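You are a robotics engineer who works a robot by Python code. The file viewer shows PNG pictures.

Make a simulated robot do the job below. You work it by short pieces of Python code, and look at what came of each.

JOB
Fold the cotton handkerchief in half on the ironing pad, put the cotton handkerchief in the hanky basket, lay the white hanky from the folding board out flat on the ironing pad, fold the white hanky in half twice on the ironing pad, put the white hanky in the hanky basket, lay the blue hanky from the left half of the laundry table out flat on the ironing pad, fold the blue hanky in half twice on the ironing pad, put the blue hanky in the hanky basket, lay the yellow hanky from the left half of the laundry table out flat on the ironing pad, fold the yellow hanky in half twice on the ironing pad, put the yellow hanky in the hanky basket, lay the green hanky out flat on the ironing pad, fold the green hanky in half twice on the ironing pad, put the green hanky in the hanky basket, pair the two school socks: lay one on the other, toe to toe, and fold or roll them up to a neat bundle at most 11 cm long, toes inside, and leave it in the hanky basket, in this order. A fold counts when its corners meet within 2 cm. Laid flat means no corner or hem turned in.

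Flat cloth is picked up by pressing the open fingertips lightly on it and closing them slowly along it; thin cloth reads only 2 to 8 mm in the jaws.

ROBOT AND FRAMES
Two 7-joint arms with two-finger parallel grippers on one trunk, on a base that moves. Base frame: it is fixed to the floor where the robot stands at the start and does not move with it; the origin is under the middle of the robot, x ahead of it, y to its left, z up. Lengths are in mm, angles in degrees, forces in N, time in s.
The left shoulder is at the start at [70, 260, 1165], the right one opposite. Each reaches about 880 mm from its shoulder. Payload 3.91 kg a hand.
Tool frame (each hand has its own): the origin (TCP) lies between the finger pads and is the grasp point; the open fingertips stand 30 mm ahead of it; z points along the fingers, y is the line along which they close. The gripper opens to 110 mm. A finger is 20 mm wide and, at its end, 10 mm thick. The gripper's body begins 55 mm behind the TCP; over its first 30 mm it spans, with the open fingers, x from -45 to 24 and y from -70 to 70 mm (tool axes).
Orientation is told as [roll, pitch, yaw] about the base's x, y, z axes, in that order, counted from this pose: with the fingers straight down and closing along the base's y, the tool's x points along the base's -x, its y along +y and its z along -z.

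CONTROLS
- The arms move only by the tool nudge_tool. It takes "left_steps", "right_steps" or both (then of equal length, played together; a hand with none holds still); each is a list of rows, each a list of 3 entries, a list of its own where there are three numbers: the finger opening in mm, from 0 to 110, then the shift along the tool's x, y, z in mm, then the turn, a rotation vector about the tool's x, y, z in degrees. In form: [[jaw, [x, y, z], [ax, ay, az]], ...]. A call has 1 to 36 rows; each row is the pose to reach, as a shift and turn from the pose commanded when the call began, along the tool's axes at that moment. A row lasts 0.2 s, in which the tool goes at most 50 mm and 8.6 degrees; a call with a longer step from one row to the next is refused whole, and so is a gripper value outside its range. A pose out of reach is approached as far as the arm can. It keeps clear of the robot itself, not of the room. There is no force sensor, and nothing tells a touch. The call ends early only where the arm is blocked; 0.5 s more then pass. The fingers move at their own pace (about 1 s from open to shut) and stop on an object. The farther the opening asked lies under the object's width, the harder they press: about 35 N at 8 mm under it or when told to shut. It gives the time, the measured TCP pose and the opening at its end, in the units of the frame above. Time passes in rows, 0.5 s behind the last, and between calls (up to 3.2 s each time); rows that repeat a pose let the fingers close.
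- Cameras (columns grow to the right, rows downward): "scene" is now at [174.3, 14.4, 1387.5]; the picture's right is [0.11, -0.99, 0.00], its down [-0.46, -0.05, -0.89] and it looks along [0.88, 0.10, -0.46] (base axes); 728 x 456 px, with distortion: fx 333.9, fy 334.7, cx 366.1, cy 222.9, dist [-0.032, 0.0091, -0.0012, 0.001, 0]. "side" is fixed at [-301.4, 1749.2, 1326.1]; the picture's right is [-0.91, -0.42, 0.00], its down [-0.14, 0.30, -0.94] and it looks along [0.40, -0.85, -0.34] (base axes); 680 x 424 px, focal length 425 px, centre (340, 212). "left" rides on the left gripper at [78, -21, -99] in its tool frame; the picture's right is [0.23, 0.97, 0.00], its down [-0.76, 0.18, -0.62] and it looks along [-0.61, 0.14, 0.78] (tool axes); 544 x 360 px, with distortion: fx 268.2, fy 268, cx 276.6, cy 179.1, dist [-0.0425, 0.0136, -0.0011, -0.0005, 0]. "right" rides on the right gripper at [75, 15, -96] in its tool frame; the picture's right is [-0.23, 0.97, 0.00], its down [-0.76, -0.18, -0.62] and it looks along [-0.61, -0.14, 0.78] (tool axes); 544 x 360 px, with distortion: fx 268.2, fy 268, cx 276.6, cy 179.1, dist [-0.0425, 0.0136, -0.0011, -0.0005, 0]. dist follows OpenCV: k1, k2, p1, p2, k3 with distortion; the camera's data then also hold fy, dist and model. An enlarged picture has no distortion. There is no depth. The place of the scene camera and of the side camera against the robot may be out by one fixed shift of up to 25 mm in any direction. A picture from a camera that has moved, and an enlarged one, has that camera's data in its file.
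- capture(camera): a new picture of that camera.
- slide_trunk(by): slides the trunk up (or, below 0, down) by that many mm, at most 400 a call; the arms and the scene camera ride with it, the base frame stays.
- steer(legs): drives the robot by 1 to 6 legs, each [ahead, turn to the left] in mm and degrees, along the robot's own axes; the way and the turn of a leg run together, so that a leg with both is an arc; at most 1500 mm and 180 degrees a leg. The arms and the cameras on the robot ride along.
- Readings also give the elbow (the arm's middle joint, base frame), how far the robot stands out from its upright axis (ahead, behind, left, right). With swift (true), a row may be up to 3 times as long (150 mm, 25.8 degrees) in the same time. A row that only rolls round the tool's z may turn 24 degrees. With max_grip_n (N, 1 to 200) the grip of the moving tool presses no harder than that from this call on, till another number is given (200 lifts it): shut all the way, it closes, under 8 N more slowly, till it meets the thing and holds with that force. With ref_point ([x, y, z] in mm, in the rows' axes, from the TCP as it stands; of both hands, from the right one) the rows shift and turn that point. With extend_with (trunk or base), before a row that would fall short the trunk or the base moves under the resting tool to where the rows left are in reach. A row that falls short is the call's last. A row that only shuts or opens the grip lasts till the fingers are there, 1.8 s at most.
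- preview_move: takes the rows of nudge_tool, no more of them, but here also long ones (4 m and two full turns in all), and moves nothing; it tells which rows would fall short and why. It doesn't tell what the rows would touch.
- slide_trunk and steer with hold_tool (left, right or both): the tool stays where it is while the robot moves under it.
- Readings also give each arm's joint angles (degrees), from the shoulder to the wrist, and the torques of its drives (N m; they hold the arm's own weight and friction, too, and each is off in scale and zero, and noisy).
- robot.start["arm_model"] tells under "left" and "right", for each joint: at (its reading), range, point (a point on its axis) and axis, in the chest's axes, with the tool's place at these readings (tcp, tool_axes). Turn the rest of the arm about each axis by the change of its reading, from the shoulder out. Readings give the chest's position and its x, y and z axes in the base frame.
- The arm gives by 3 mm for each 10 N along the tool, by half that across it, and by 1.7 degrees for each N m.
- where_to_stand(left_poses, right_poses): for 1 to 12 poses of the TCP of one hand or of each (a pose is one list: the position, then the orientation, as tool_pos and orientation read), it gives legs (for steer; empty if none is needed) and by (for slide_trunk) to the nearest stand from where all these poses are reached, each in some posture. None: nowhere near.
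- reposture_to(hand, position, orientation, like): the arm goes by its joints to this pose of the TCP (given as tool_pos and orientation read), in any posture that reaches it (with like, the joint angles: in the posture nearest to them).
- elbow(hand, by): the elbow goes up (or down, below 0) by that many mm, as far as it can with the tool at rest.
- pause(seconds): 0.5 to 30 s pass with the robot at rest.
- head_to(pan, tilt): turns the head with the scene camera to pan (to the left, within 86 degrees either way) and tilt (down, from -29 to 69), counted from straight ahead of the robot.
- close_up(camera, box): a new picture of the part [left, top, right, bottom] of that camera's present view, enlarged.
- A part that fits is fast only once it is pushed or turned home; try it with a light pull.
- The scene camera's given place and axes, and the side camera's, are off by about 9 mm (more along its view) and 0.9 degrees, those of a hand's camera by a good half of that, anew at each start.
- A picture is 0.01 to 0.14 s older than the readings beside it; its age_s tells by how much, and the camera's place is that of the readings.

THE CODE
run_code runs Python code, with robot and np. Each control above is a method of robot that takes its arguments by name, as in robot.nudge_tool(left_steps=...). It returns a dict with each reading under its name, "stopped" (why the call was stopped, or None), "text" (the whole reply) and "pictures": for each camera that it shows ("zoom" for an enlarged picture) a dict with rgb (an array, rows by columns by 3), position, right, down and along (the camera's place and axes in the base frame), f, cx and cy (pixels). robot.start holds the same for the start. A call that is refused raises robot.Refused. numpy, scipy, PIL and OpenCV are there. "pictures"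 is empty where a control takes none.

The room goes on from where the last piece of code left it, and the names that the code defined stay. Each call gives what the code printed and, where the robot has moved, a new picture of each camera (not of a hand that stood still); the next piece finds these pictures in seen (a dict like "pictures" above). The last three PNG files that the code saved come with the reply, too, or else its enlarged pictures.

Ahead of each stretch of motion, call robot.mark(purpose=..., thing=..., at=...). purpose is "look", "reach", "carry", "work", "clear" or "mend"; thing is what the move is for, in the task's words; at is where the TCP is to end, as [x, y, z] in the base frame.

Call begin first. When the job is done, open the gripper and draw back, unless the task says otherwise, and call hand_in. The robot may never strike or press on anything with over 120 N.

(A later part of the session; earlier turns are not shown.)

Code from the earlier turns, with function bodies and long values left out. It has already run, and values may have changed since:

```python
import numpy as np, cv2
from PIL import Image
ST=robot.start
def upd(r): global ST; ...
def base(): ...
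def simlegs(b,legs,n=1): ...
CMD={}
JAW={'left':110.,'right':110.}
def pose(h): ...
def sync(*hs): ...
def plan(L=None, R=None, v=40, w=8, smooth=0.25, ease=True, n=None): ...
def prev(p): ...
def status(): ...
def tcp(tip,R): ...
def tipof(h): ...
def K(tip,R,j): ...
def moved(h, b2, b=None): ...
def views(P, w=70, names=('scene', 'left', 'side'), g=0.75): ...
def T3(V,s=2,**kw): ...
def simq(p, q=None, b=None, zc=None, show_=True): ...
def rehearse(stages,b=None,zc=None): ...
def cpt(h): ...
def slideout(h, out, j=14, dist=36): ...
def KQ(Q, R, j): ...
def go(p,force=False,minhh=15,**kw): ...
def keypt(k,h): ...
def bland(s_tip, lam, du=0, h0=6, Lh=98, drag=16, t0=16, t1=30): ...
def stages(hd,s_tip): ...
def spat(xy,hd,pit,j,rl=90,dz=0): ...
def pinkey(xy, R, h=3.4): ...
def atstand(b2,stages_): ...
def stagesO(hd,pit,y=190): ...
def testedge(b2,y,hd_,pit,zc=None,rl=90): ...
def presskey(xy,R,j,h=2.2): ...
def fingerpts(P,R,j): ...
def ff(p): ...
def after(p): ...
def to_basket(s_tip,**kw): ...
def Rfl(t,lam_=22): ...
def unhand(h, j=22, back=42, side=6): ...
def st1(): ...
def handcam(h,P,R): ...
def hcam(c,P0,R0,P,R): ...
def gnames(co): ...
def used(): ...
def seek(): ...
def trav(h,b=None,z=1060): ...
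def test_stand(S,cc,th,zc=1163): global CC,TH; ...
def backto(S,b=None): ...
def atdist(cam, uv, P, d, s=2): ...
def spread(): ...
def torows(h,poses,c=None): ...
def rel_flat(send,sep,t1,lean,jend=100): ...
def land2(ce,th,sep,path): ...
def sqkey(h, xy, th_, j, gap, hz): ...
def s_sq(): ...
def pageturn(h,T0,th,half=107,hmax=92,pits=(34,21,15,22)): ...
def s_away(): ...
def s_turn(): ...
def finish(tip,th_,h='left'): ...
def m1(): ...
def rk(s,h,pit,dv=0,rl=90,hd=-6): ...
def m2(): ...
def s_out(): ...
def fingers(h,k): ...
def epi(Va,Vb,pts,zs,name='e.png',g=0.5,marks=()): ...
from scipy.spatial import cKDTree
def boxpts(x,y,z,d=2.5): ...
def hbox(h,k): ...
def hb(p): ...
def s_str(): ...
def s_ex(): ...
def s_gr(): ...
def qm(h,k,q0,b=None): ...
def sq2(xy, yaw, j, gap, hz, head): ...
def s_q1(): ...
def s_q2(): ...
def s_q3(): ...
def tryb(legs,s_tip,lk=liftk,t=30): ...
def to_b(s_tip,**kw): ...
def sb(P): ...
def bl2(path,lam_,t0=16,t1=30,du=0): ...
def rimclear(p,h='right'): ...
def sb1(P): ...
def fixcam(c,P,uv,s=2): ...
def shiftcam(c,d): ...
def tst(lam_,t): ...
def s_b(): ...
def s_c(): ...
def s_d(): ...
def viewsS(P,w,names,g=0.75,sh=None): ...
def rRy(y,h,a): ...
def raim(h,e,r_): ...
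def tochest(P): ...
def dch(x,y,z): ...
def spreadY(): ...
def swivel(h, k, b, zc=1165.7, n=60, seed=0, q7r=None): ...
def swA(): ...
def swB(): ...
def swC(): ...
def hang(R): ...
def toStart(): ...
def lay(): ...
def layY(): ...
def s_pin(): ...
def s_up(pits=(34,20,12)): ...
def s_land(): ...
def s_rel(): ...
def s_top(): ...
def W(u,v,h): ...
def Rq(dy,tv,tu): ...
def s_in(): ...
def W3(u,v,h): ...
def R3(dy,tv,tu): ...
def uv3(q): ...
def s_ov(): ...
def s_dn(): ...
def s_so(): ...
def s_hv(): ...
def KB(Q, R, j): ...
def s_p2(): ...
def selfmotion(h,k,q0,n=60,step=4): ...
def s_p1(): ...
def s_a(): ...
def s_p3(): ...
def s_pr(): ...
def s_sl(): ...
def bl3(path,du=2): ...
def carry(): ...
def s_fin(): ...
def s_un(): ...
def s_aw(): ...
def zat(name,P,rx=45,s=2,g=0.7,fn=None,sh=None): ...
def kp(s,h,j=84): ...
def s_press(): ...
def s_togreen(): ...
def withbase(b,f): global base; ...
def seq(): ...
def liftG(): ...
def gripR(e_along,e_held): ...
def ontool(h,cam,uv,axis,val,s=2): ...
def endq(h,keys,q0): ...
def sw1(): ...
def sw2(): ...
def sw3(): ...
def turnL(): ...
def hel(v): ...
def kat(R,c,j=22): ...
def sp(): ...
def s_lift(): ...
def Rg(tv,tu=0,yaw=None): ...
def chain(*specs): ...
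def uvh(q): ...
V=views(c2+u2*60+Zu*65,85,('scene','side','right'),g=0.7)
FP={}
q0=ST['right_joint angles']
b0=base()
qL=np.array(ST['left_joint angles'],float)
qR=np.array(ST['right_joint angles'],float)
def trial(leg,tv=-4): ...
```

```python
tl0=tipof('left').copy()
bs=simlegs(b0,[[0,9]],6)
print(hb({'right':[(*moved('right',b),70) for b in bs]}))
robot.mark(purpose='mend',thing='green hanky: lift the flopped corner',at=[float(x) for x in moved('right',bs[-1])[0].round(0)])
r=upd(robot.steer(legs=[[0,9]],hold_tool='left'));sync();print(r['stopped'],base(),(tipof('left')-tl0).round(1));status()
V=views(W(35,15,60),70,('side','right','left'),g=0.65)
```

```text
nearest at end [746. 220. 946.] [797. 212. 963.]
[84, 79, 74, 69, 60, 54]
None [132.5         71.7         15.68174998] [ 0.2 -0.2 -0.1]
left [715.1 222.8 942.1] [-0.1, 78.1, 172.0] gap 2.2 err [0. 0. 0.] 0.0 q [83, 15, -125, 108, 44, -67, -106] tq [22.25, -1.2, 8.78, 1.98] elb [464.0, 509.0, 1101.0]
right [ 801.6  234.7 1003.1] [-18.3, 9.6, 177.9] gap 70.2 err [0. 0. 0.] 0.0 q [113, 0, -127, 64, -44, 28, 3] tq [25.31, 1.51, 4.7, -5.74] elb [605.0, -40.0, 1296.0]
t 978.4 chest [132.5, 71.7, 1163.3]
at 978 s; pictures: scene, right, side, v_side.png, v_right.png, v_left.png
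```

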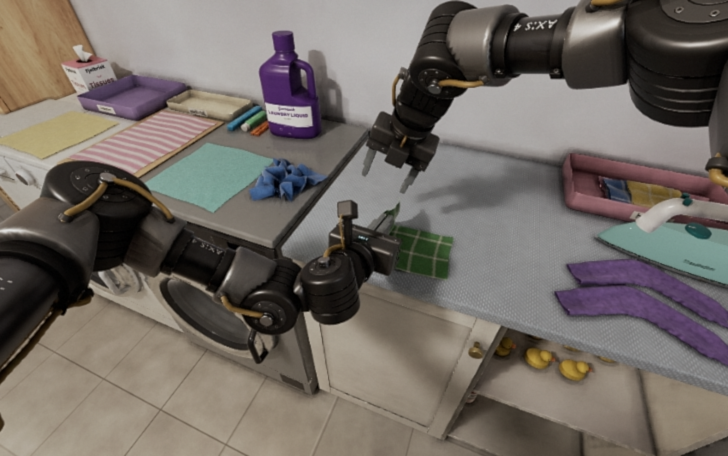

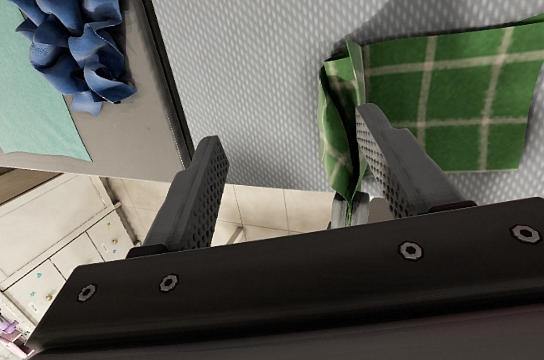

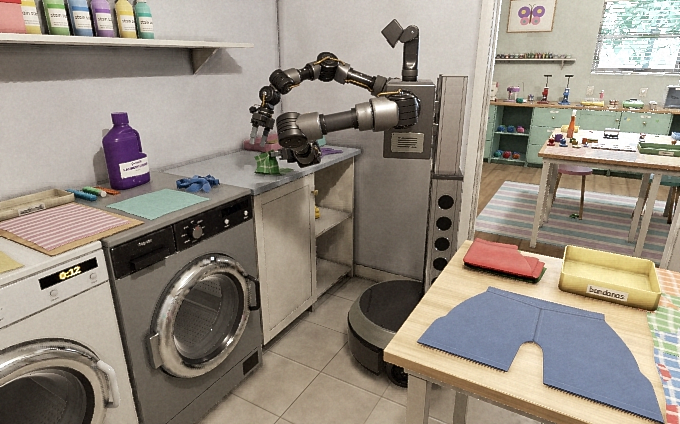

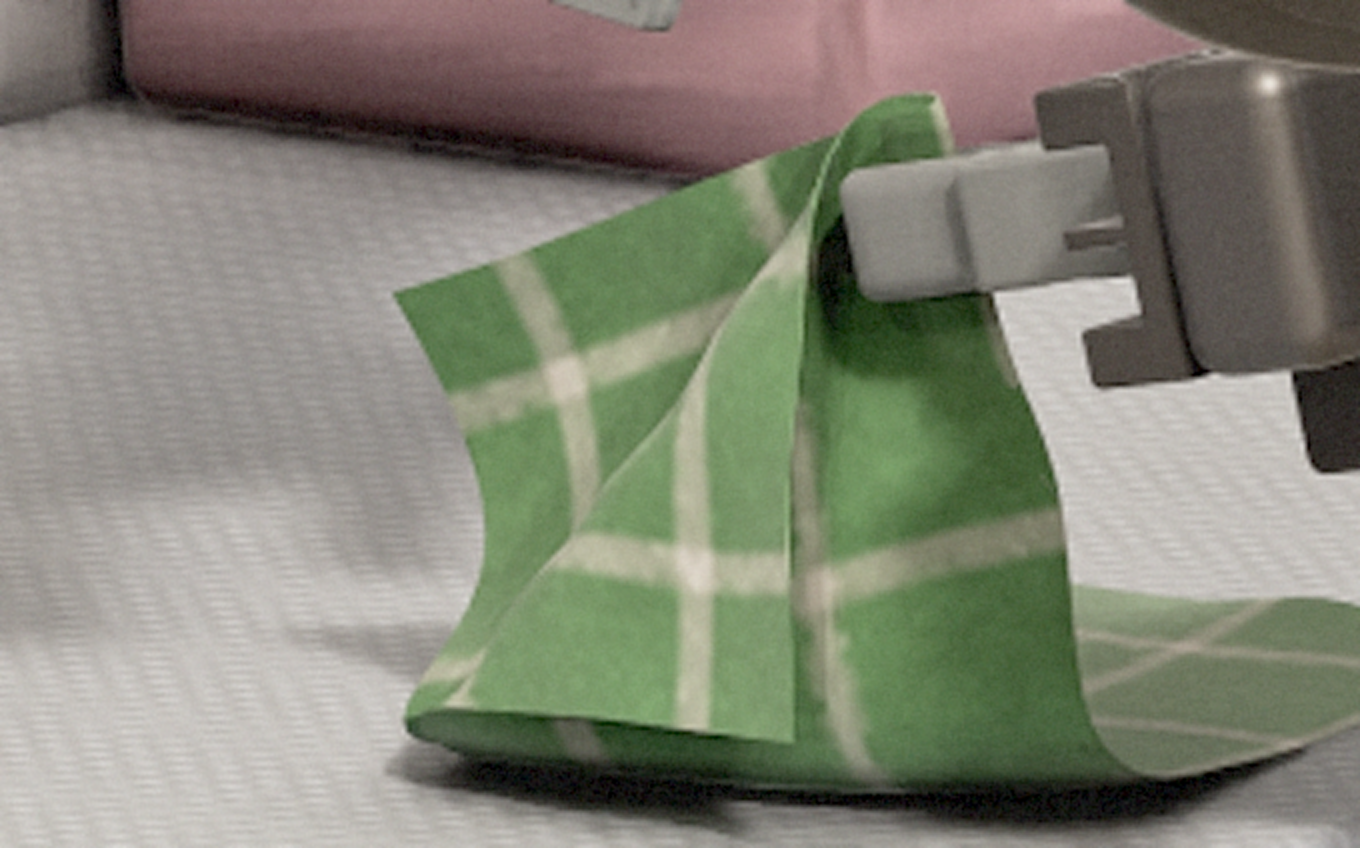

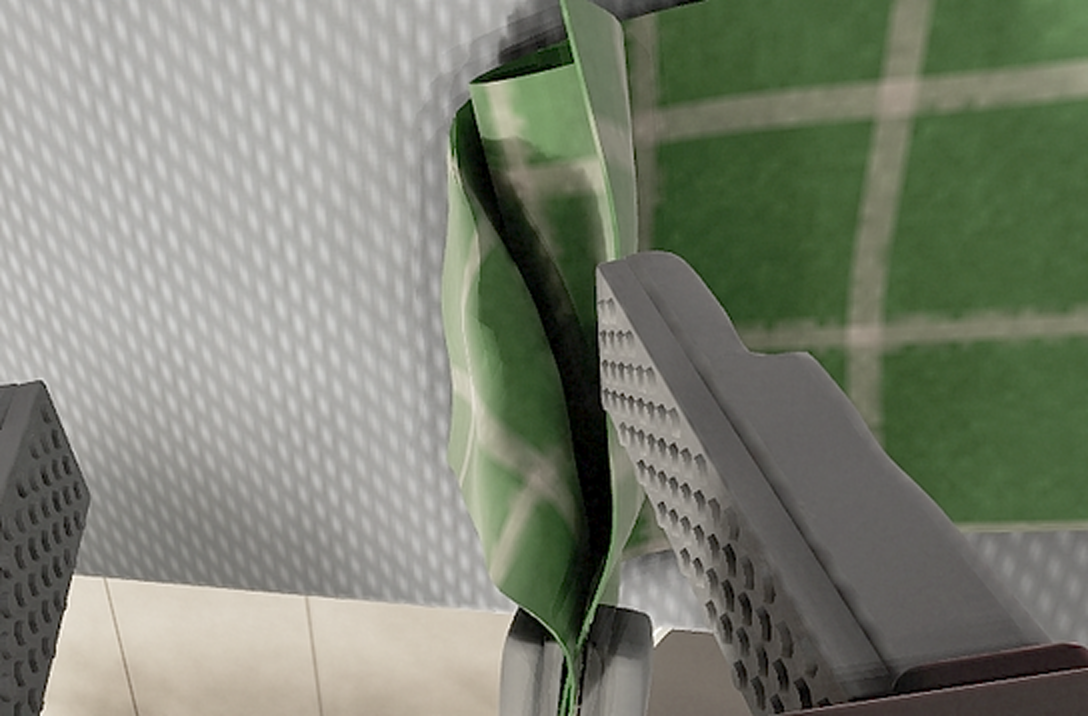

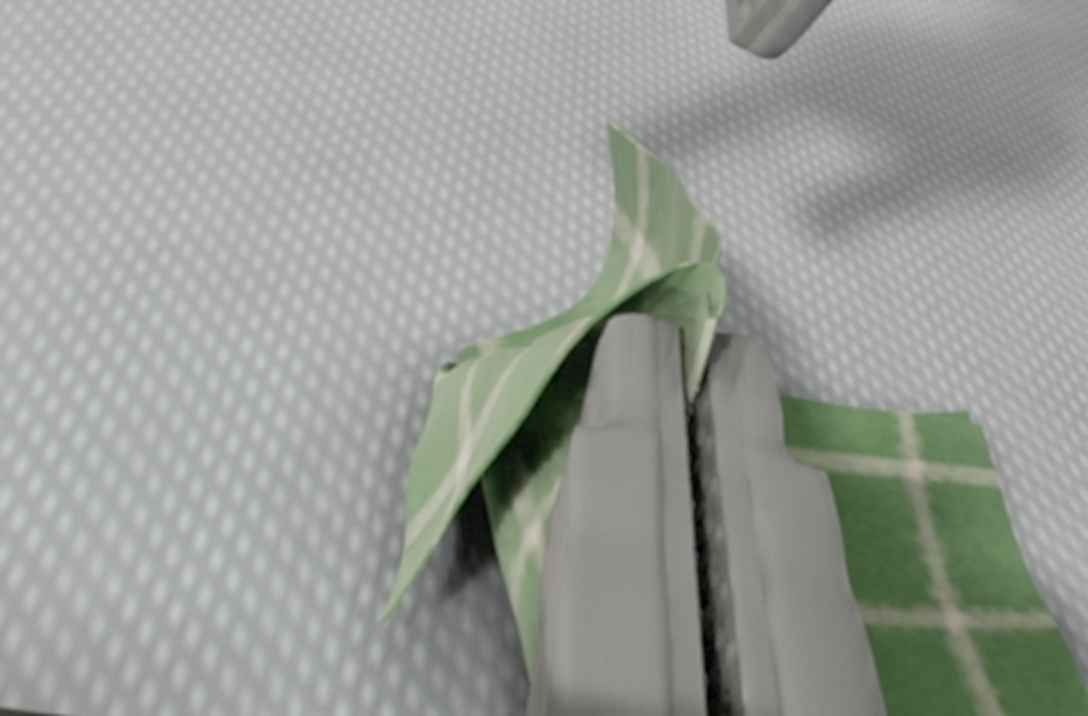

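```python
Rs=Rq(0,-5,0);t0=W(-4.5,-7,42)
def s_in(): return plan(R=[K(W(18,4,142),Rq(2,2,3),48),K(t0-Rs[:,2]*86,Rs,38),K(t0-Rs[:,2]*50,Rs,34),K(t0,Rs,34)],v=18,w=7,smooth=0.15)
def hbox2(h,k):
    # finer model: main block x +-24, small box on the -x side starting 15 mm higher
    P,R,j=k;j=max(j,2.2);L=[]
    for s in(1,-1):
        L+=[boxpts((-10,10),(s*j/2,s*(j/2+10)),(5,30),1.5),boxpts((-13,13),(s*j/2,s*(j/2+20)),(-55,5),1.5)]
    sy=-21 if h=='left' else 15
    L+=[boxpts((-26,26),(-70,70),(-110,-55),3),boxpts((-45,-24),(-22,22),(-115,-62),3),boxpts((-45,45),(-45,45),(-200,-110),6),boxpts((24,105),(sy-30,sy+30),(-130,-80),5)]
    return P+np.vstack(L)@R.T
def hb2(p):
    n=len(next(iter(p.values())));out=[]
    for i in range(n):
        A,B=[hbox2(h,p[h][i] if h in p else (*CMD[h],JAW[h])) for h in('left','right')]
        d,ii=cKDTree(A).query(B);out.append(round(float(d.min()),1))
    k=d.argmin();print('nearest at end',uvh(A[ii[k]]),uvh(B[k]))
    return out
def s_sw(): return {'right':[K(W(*a),Rq(*b),j) for a,b,j in[((1,-6.5,42),(0,-5,1),34),((9,-5,42),(0,-5,3),34),((19,-3,43),(0,-4,6),30),((29,-1,45),(0,-3,8),26),((38,0,48),(0,-2,10),26)]]}
p=chain(s_in,s_sw);print(hb2(p));rehearse([('in',s_in),('sweep',s_sw)]);_=prev(p)
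flap=np.array([FP['hem top']*(1-t)+FP['hem s2']*t for t in np.linspace(0,1,8)]+[FP['hem s2']*(1-t)+FP['hem s1']*t for t in np.linspace(0,1,20)]+[FP['hem s1']*(1-t)+FP['corner']*t for t in np.linspace(0,1,10)])
print([round(float(cKDTree(hbox2('right',k)).query(flap)[0].min()),1) for k in s_in()['right']])
```

```text
nearest at end [  2. -11. 106.] [ 14. -11. 108.]
[47.0, 37.3, 35.7, 22.0, 7.2, 7.1, 3.1, 3.0, 3.1, 3.1, 3.6, 5.0, 2.3, 5.2, 12.2]
in 10 rows, hh -22
right {'wall': 352, 'back': 366, 'shelf': 276, 'top': 117, 'err': 0} end q [ 106.  -16. -139.   53.  -58.   44.    6.] elbow [ 575.   52. 1243.]
   right margin [54, 5, 6, 49, 24, 62, 166] err 0.3
sweep 5 rows, hh -18
right {'wall': 388, 'back': 388, 'shelf': 345, 'top': 114, 'err': 0} end q [ 107.  -14. -139.   55.  -55.   33.    8.] elbow [ 578.   45. 1248.]
   right margin [63, 7, 6, 50, 26, 71, 164] err 0.2
15 rows; every row is in reach
[35.9, 29.8, 34.7, 29.0, 21.5, 10.3, 4.6, 2.3, 1.0, 0.7]
at 978 s; pictures: scene, side
```

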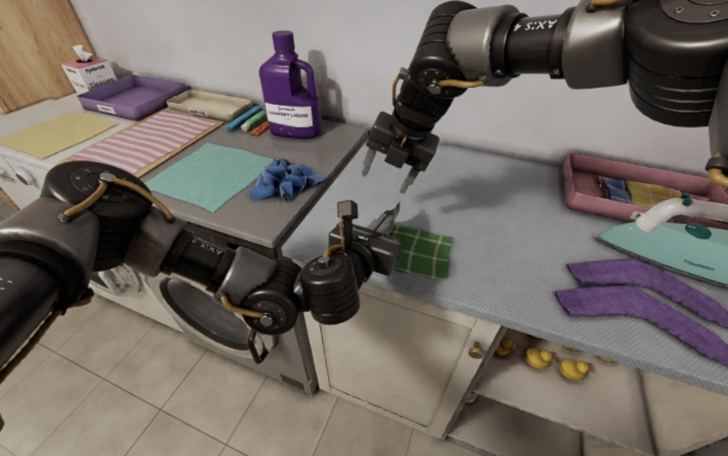

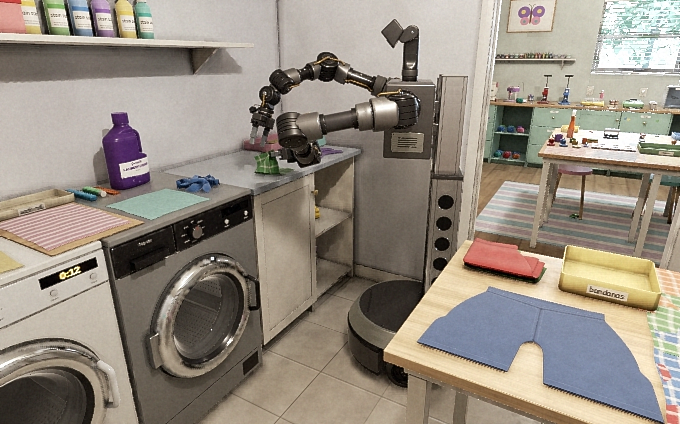

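```python
p=plan(R=[K(W(18,4,142),Rq(2,2,3),48),K(t0-Rs[:,2]*88,Rs,38),K(t0-Rs[:,2]*72,Rs,34)],v=18,w=7,smooth=0.15)
print(hb2(p))
robot.mark(purpose='mend',thing='green hanky: lift the flopped corner',at=[float(x) for x in tcp(t0,Rs).round(0)])
go(p,minhh=-50)
V=views(W(0,5,95),45,('scene','side','left'),g=0.65)
k=(*pose('right'),ST['right_finger_gap']);print([[uvh(np.array(x)).tolist() for x in f] for f in fingers('right',k)])
k=(*pose('left'),ST['left_finger_gap']);print([[uvh(np.array(x)).tolist() for x in f] for f in fingers('left',k)])
```

```text
nearest at end [-15.  11. 109.] [-15.  16. 112.]
[48.0, 38.9, 35.5, 32.6, 17.6, 7.9, 6.1]
right {'wall': 352, 'back': 365, 'shelf': 276, 'top': 188, 'err': 0} end q [ 113.  -18. -141.   51.  -60.   53.    4.] elbow [ 557.   58. 1283.]
7 rows; every row is in reach
left [715.1 222.9 942.1] [0.1, 78.1, 172.1] gap 2.2 err [0.  0.1 0. ] 0.1 q [83, 15, -125, 108, 44, -67, -106] tq [23.81, -0.07, 8.37, 2.22] elb [464.0, 509.0, 1100.0]
right [740.2 221.7 983.6] [5.1, 0.0, 172.0] gap 34.3 err [ 0.4  0.2 -0. ] 0.1 q [112, -18, -138, 47, -67, 51, -2] tq [24.19, 3.22, 2.09, -5.54] elb [558.0, 62.0, 1272.0]
t 980.2 chest [132.4, 72.1, 1163.1]
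[[[5.0, -17.0, 115.0], [6.0, -27.0, 116.0], [-14.0, -17.0, 115.0], [-14.0, -27.0, 116.0]], [[6.0, 17.0, 112.0], [5.0, 26.0, 111.0], [-14.0, 16.0, 112.0], [-14.0, 26.0, 111.0]]]
[[[2.0, -2.0, 106.0], [3.0, -11.0, 106.0], [-2.0, -1.0, 86.0], [-1.0, -11.0, 86.0]], [[2.0, 1.0, 106.0], [2.0, 11.0, 106.0], [-2.0, 1.0, 86.0], [-2.0, 11.0, 86.0]]]
at 980 s; pictures: scene, right, side, v_scene.png, v_side.png, v_left.png
```

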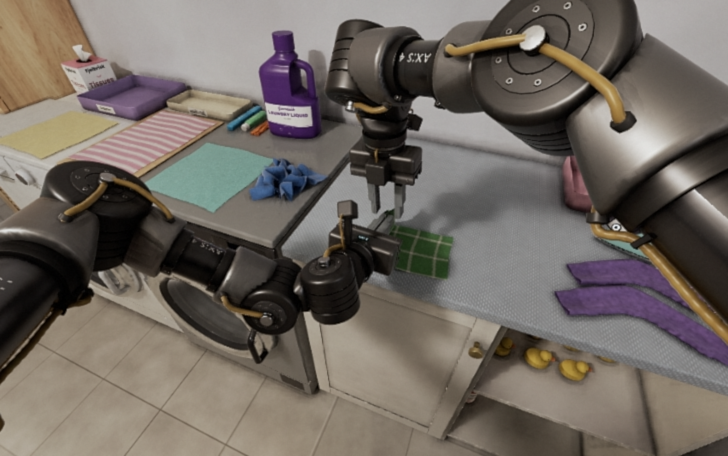

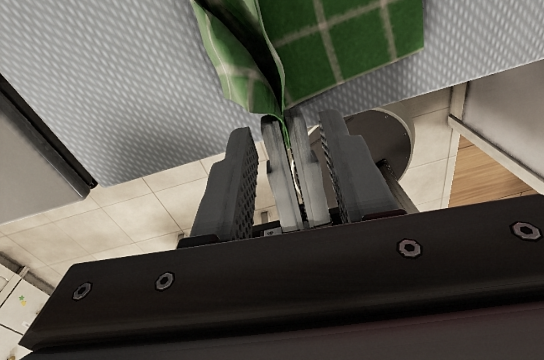

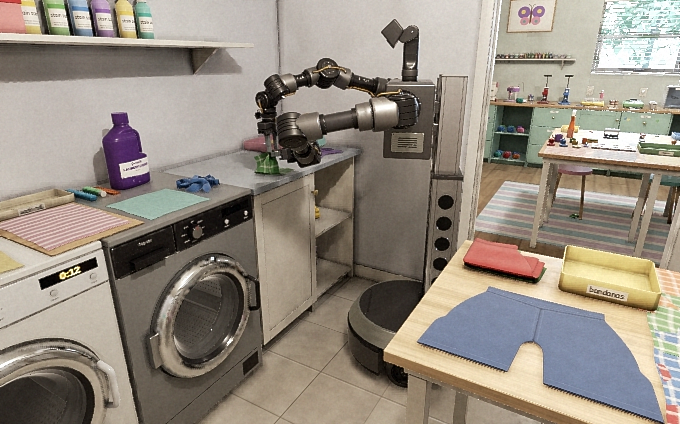

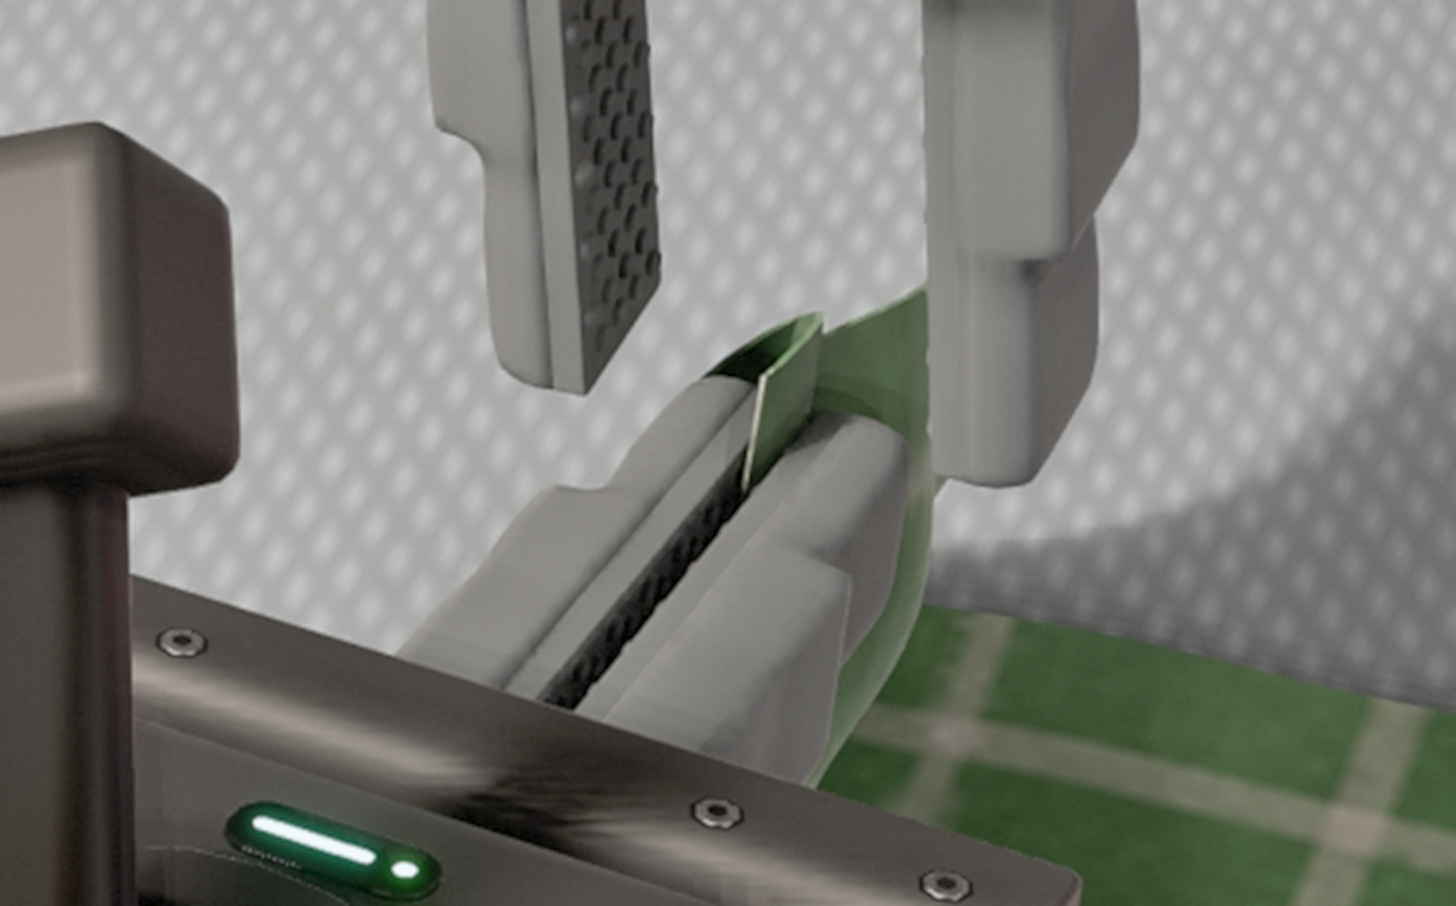

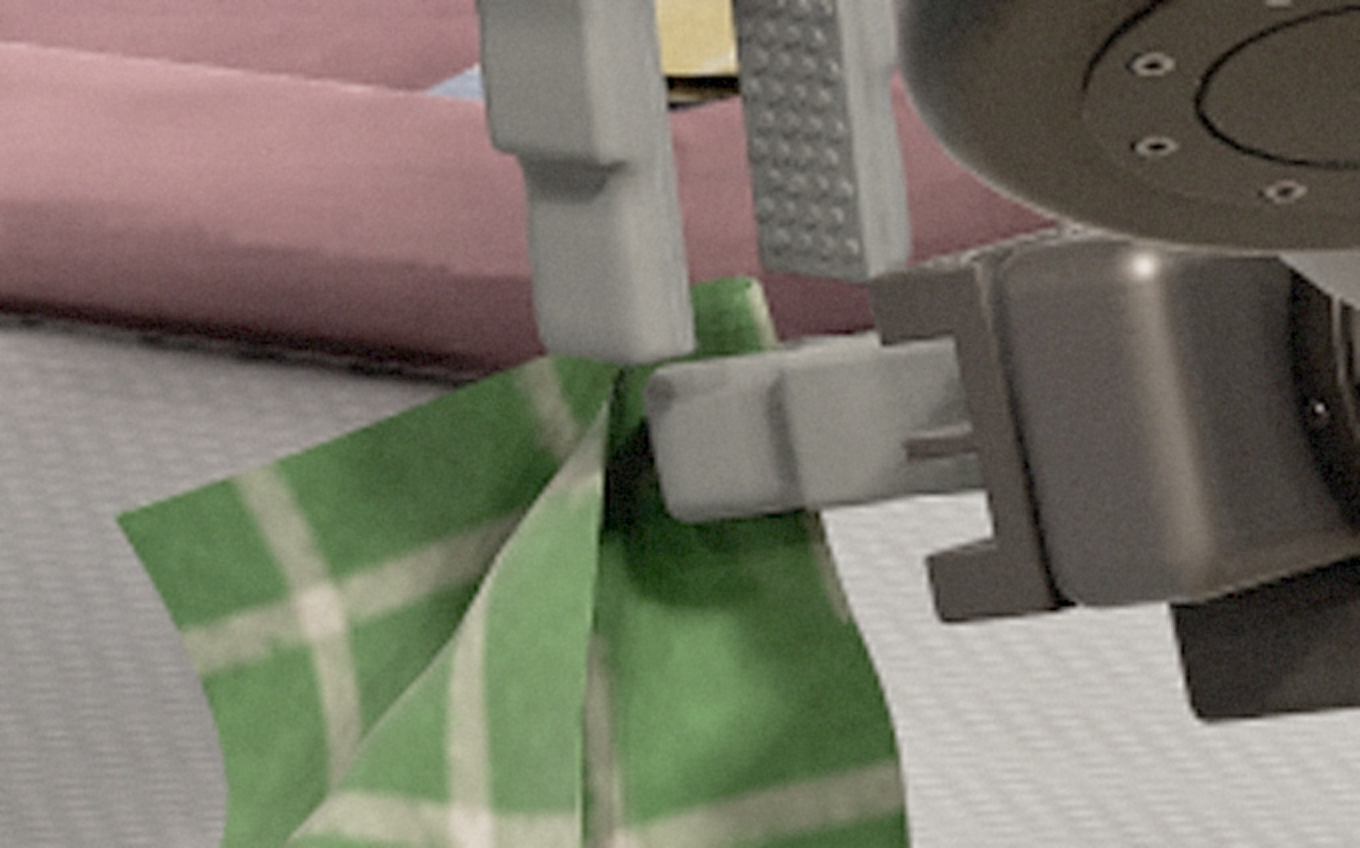

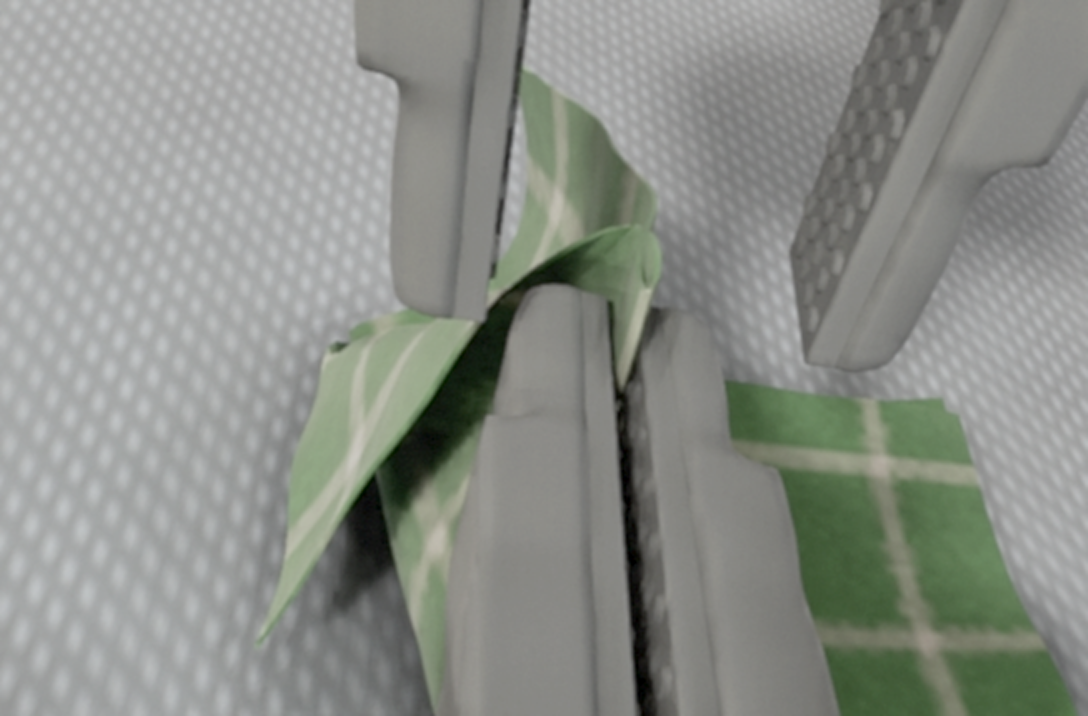

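```python
t0=W(-7.5,-6.5,42)
p=plan(R=[K(t0-Rs[:,2]*52,Rs,34),K(t0,Rs,34)],v=15,smooth=0.15);print(hb2(p))
go(p,minhh=-50)
V=views(W(10,10,60),55,('side','left'),g=0.65)
Image.open('v_side.png').save('s0.png')
```

```text
nearest at end [-22. -21. 114.] [-20. -22. 114.]
[4.9, 3.8, 1.2, 1.2, 1.3, 1.2, 1.2]
right {'wall': 391, 'back': 407, 'shelf': 311, 'top': 117, 'err': 0} end q [ 105.  -15. -134.   51.  -65.   41.    1.] elbow [ 578.   51. 1233.]
7 rows; every row is in reach
left [715.2 222.6 942.1] [0.0, 78.1, 172.0] gap 2.2 err [ 0.1 -0.2  0. ] 0.1 q [83, 15, -125, 108, 44, -67, -106] tq [23.3, -0.36, 8.36, 1.67] elb [464.0, 509.0, 1100.0]
right [736.6 215.9 911.9] [5.1, 0.0, 172.0] gap 34.3 err [ 0.6 -0.3  0. ] 0.1 q [105, -15, -134, 50, -65, 41, 1] tq [24.48, 1.75, 2.67, -5.17] elb [577.0, 52.0, 1233.0]
t 982.2 chest [132.5, 71.7, 1163.1]
at 982 s; pictures: scene, right, side, v_side.png, v_left.png, s0.png
```

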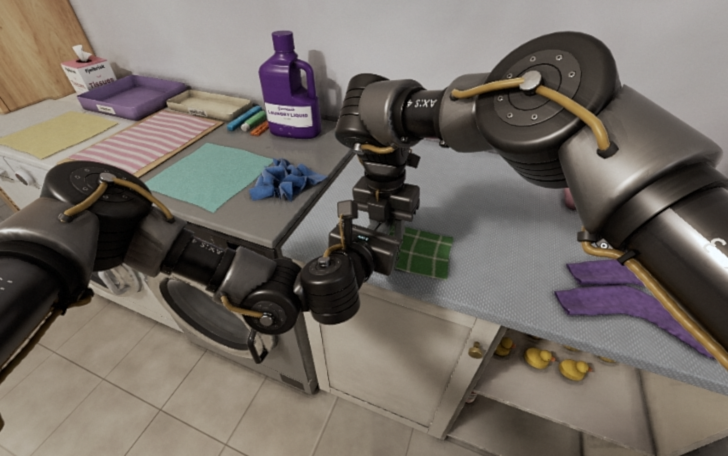

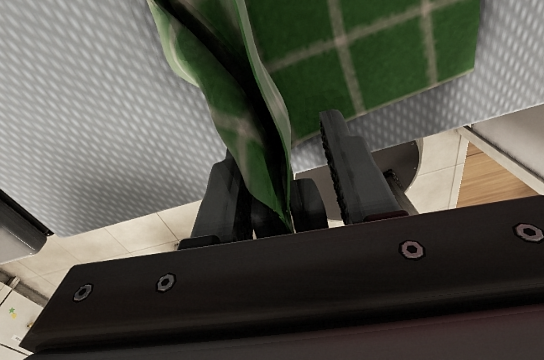

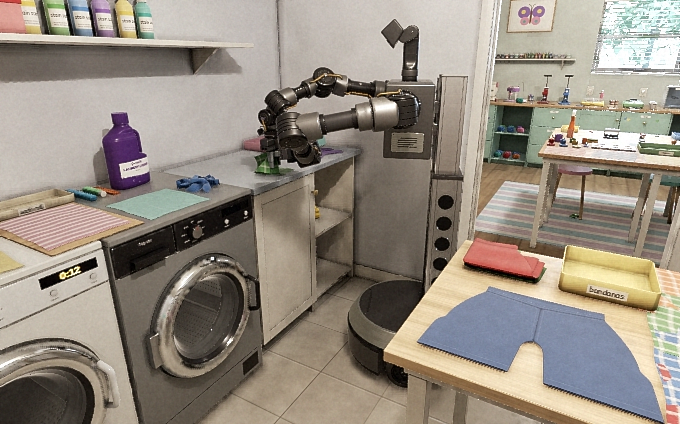

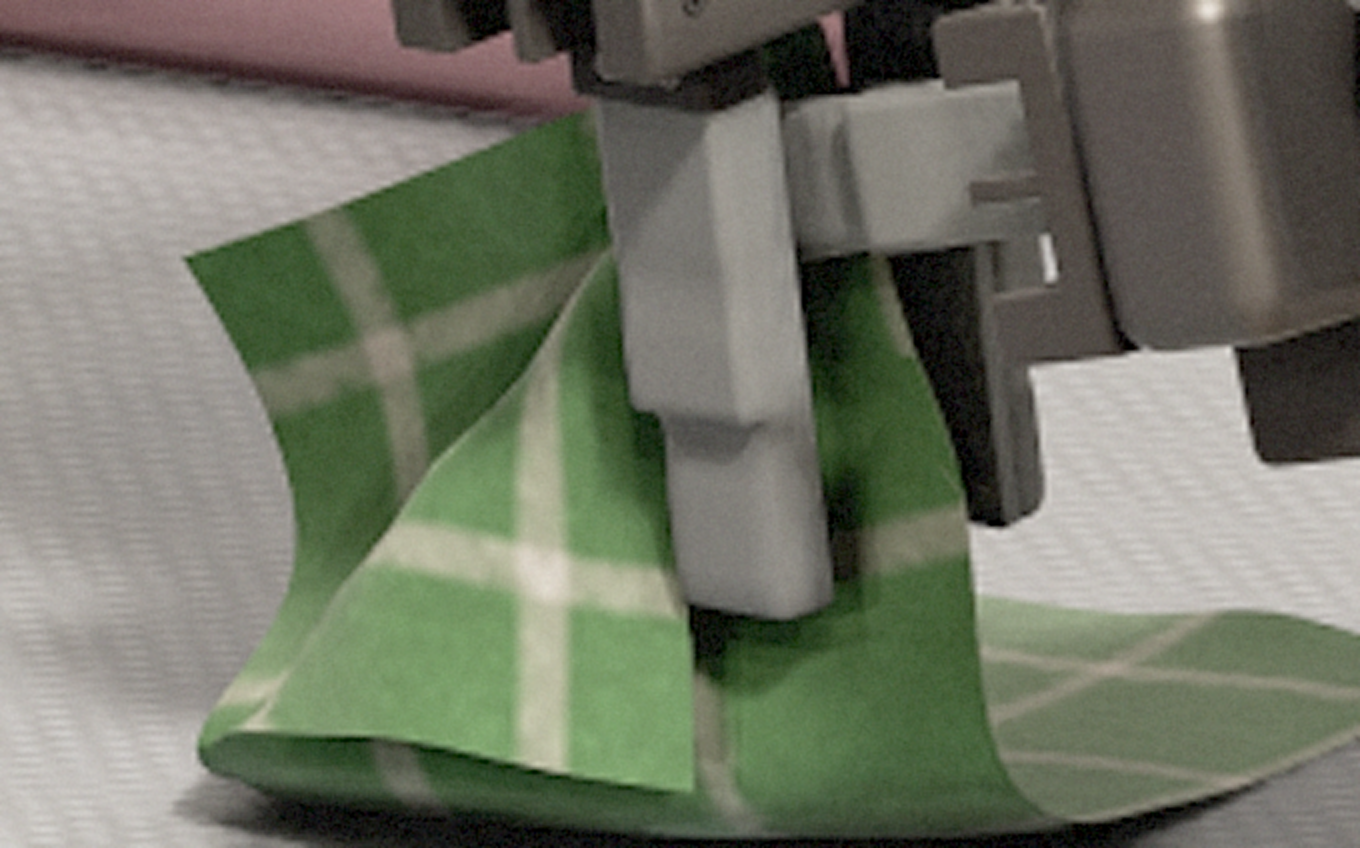

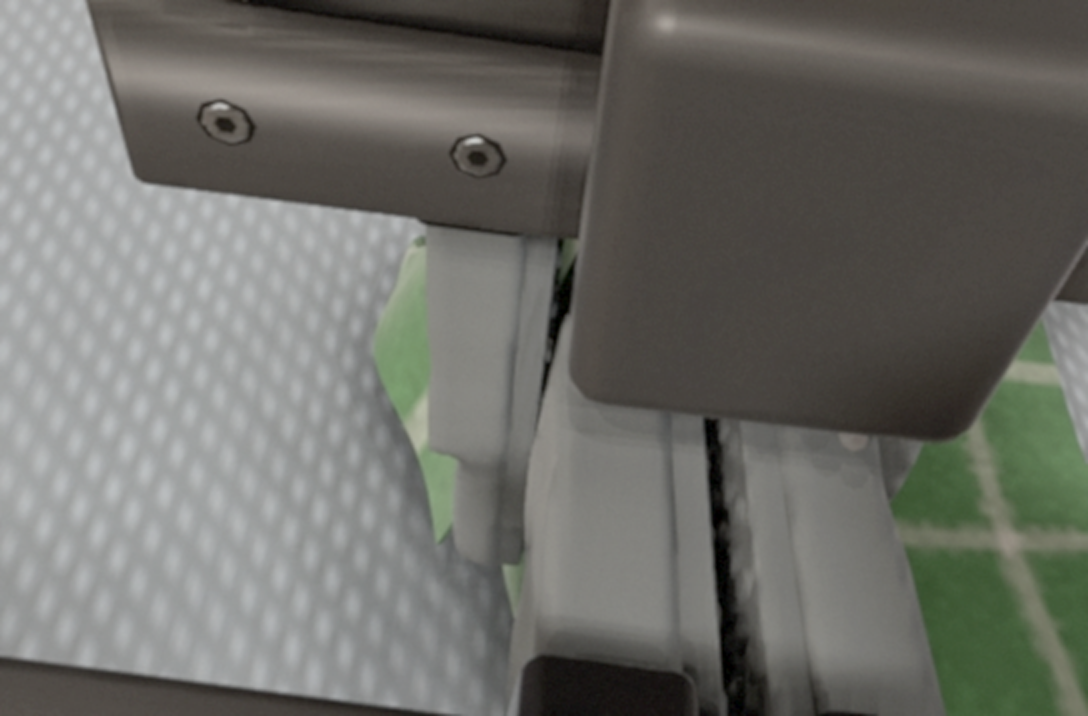

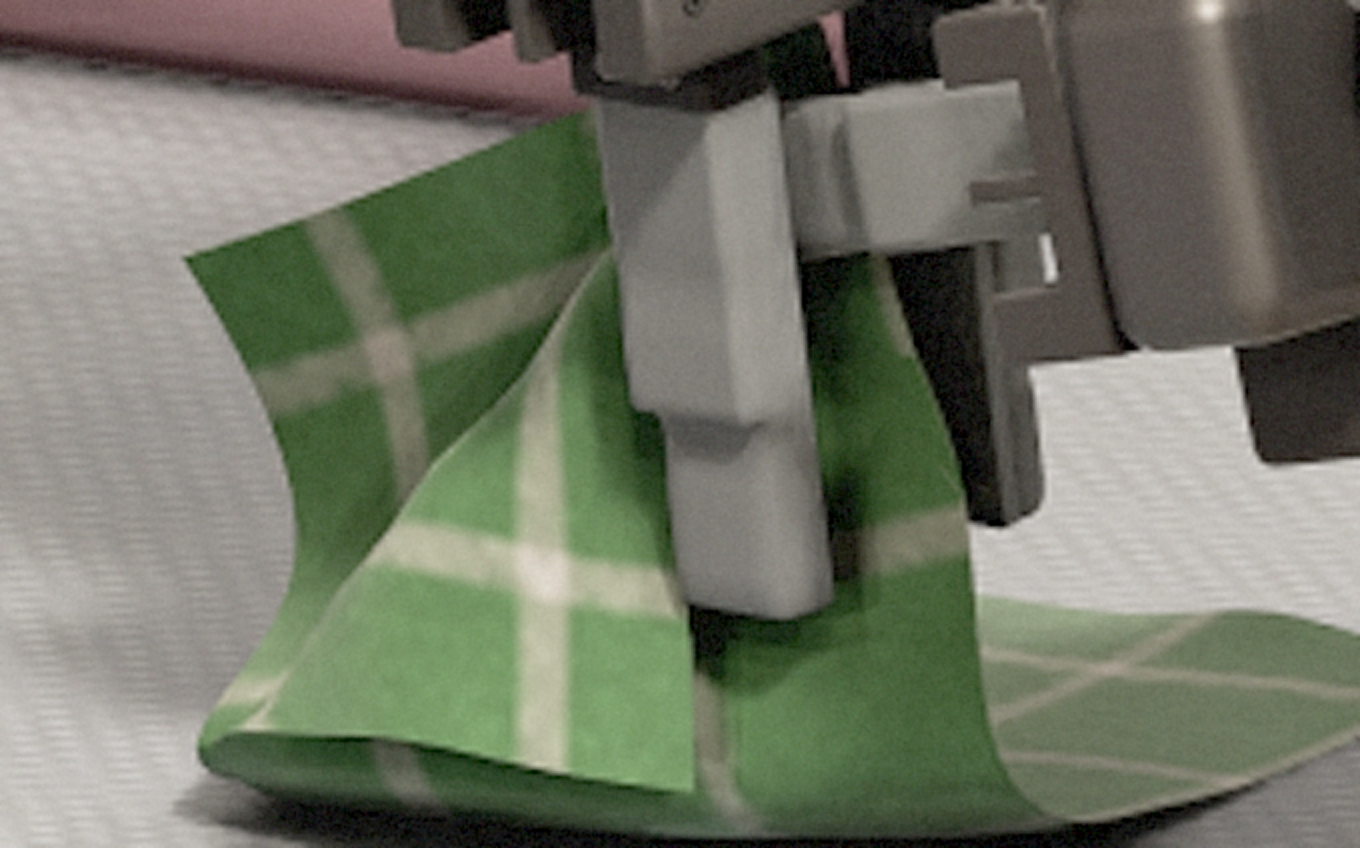

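```python
def s_sw(): return {'right':[K(W(*a),Rq(*b),j) for a,b,j in[((-1,-6.5,41),(0,-5,1),34),((8,-6,38),(0,-5,2),34),((18,-5,37),(0,-5,5),34),((28,-3.5,38),(0,-4,8),34),((38,-1,41),(0,-3,11),30),((47,0,44),(0,-2,13),30)]]}
p=s_sw();print(hb2(p));simq(p)
go(p,minhh=-50)
V=views(W(45,10,60),65,('side','left','right'),g=0.65)
```

```text
nearest at end [-22.  21. 114.] [-18.  22. 123.]
[3.7, 4.4, 4.7, 5.5, 7.4, 9.9]
   right margin [65, 7, 10, 46, 20, 75, 168] err 0.3
right {'wall': 387, 'back': 386, 'shelf': 349, 'top': 107, 'err': 0} end q [ 105.  -14. -134.   53.  -61.   27.    4.] elbow [ 583.   43. 1236.]
6 rows; every row is in reach
left [715.2 222.6 942.1] [0.0, 78.1, 172.0] gap 2.2 err [ 0.1 -0.2  0. ] 0.1 q [83, 15, -125, 108, 44, -67, -106] tq [23.03, -0.03, 8.52, 1.43] elb [464.0, 509.0, 1101.0]
right [784.5 214.1 913.5] [2.0, 13.0, 172.2] gap 30.4 err [ 0.5 -0.3  0.3] 0.3 q [103, -13, -128, 50, -67, 22, -1] tq [25.53, 1.98, 3.22, -4.91] elb [587.0, 40.0, 1225.0]
t 983.9 chest [132.6, 71.8, 1163.6]
at 984 s; pictures: scene, right, side, v_side.png, v_left.png, v_right.png
```

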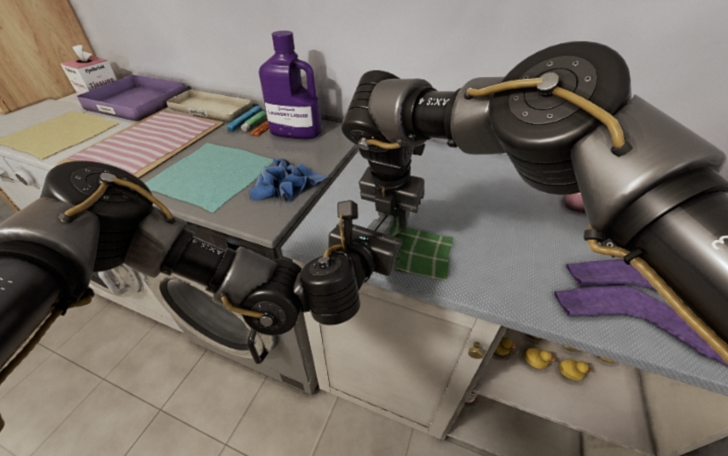

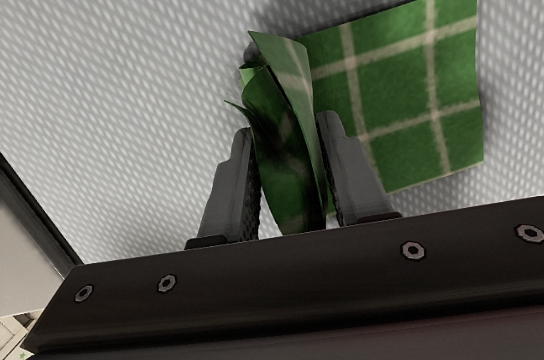

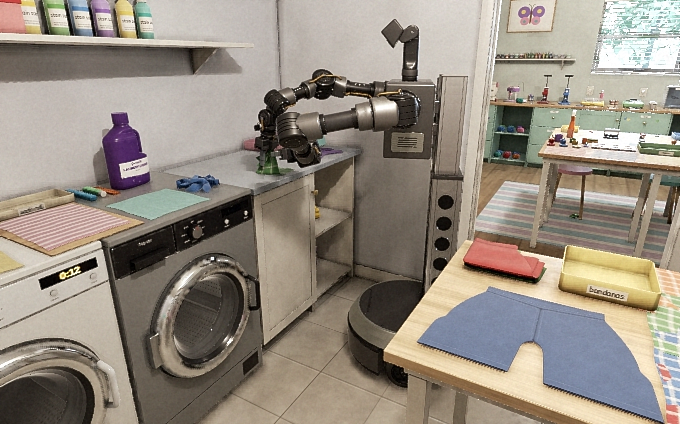

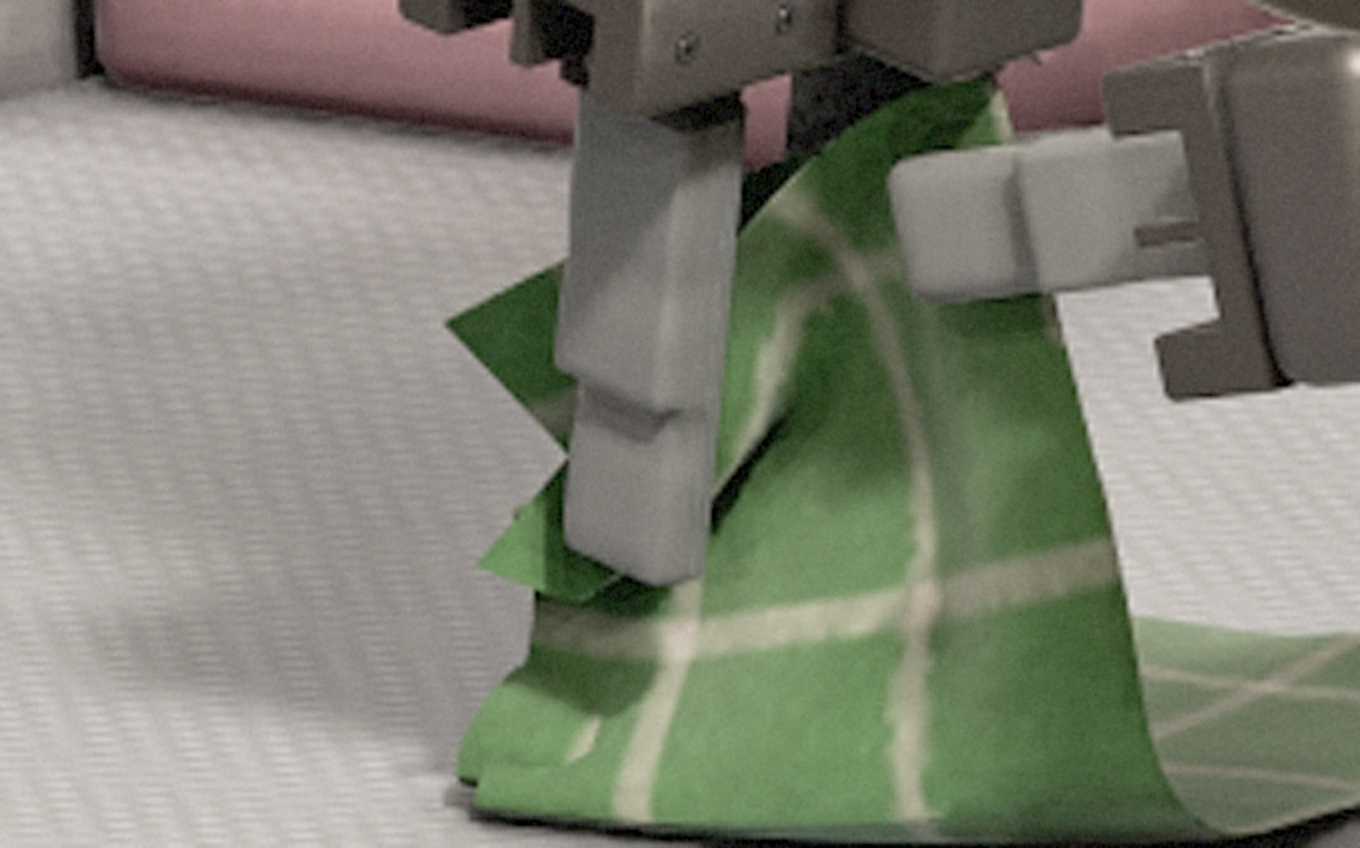

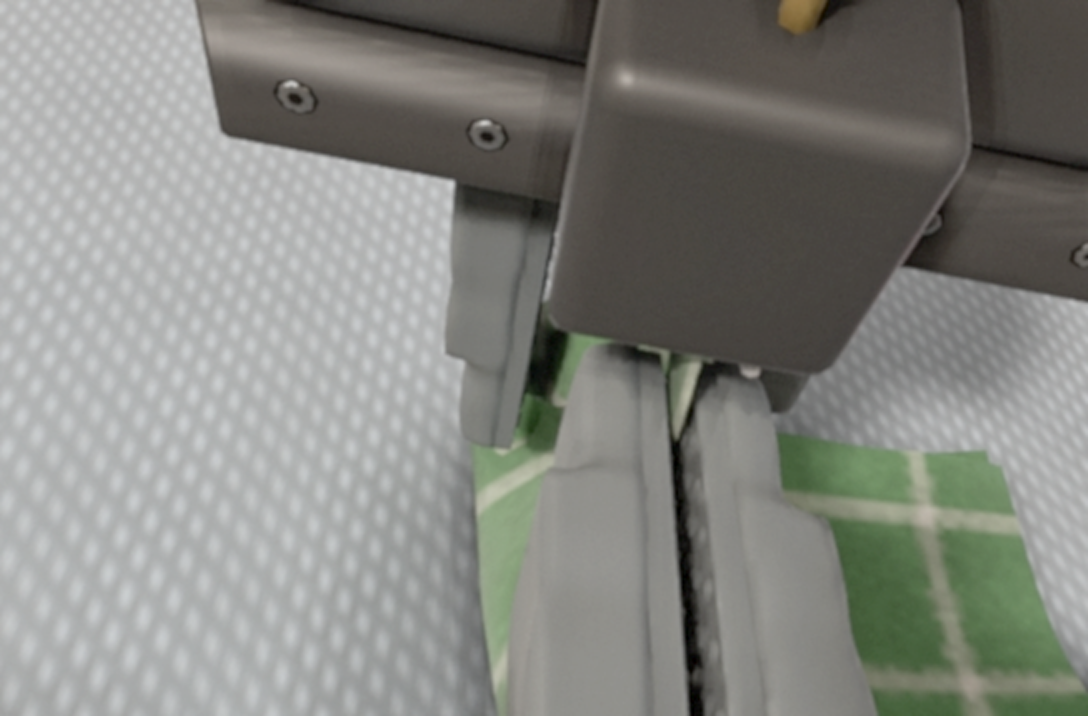

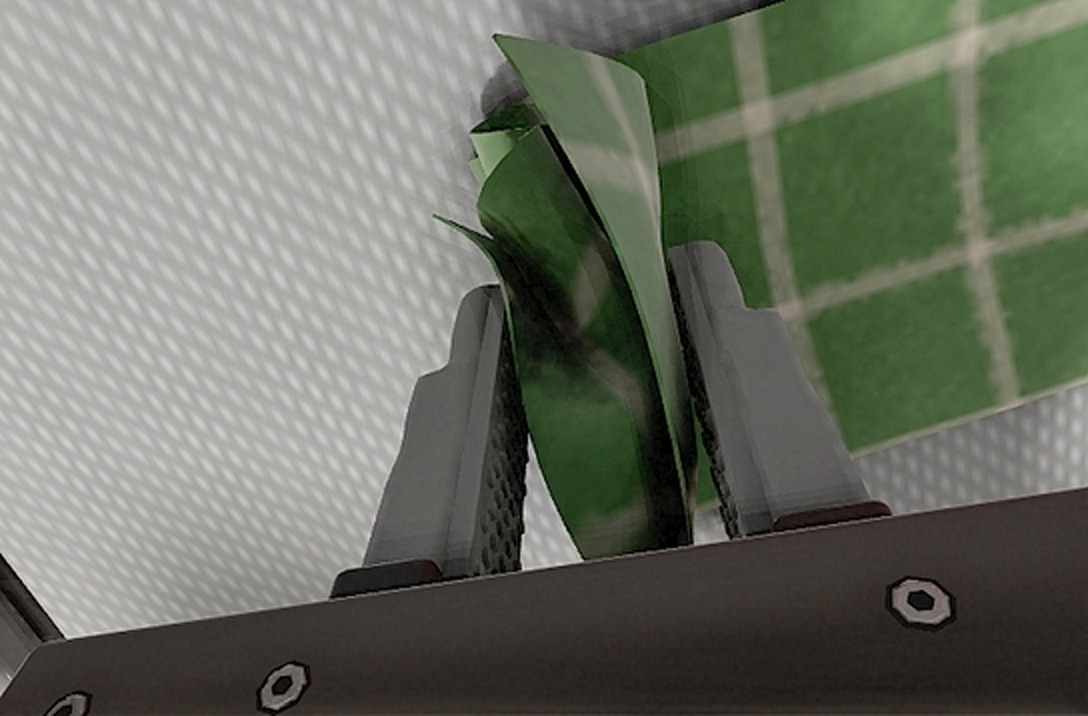

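```python
print('outer',uvh(T3(V,side=(480,565),right=(433,215))[0]),'inner',uvh(T3(V,side=(446,322),right=(495,35))[0]))
p={'right':[K(W(*a),Rq(*b),j) for a,b,j in[((50,1,44),(0,-1,13),22),((54,2,45),(0,0,13),15),((59,2,46),(0,2,13),11),((65,2,48),(0,3,13),11),((71,2,50),(0,4,13),11)]]}
print(hb2(p));simq(p)
go(p,minhh=-50)
V=views(W(60,10,60),60,('side','scene','right'),g=0.65)
```

```text
outer [73. 27. 41.] inner [98.  5. 70.]
nearest at end [  2. -11. 106.] [  6. -13. 129.]
[11.8, 15.4, 17.4, 20.4, 23.4]
   right margin [67, 11, 19, 48, 18, 93, 170] err 0.5
right {'wall': 373, 'back': 363, 'shelf': 319, 'top': 111, 'err': 0} end q [ 103.   -8. -126.   51.  -62.   20.   -2.] elbow [ 602.   13. 1228.]
5 rows; every row is in reach
left [715.6 222.3 942. ] [0.0, 78.1, 172.0] gap 2.2 err [ 0.5 -0.5 -0.1] 0.1 q [83, 15, -125, 108, 44, -67, -106] tq [23.01, -1.01, 7.84, 2.34] elb [464.0, 509.0, 1101.0]
right [807.6 209.6 918.9] [-4.0, 12.9, 170.9] gap 10.6 err [-0.  -0.4 -0.3] 0.2 q [103, -8, -126, 51, -62, 20, -2] tq [25.62, 2.16, 3.4, -4.54] elb [602.0, 13.0, 1228.0]
t 985.6 chest [132.7, 71.4, 1163.6]
at 986 s; pictures: scene, right, side, v_side.png, v_scene.png, v_right.png
```

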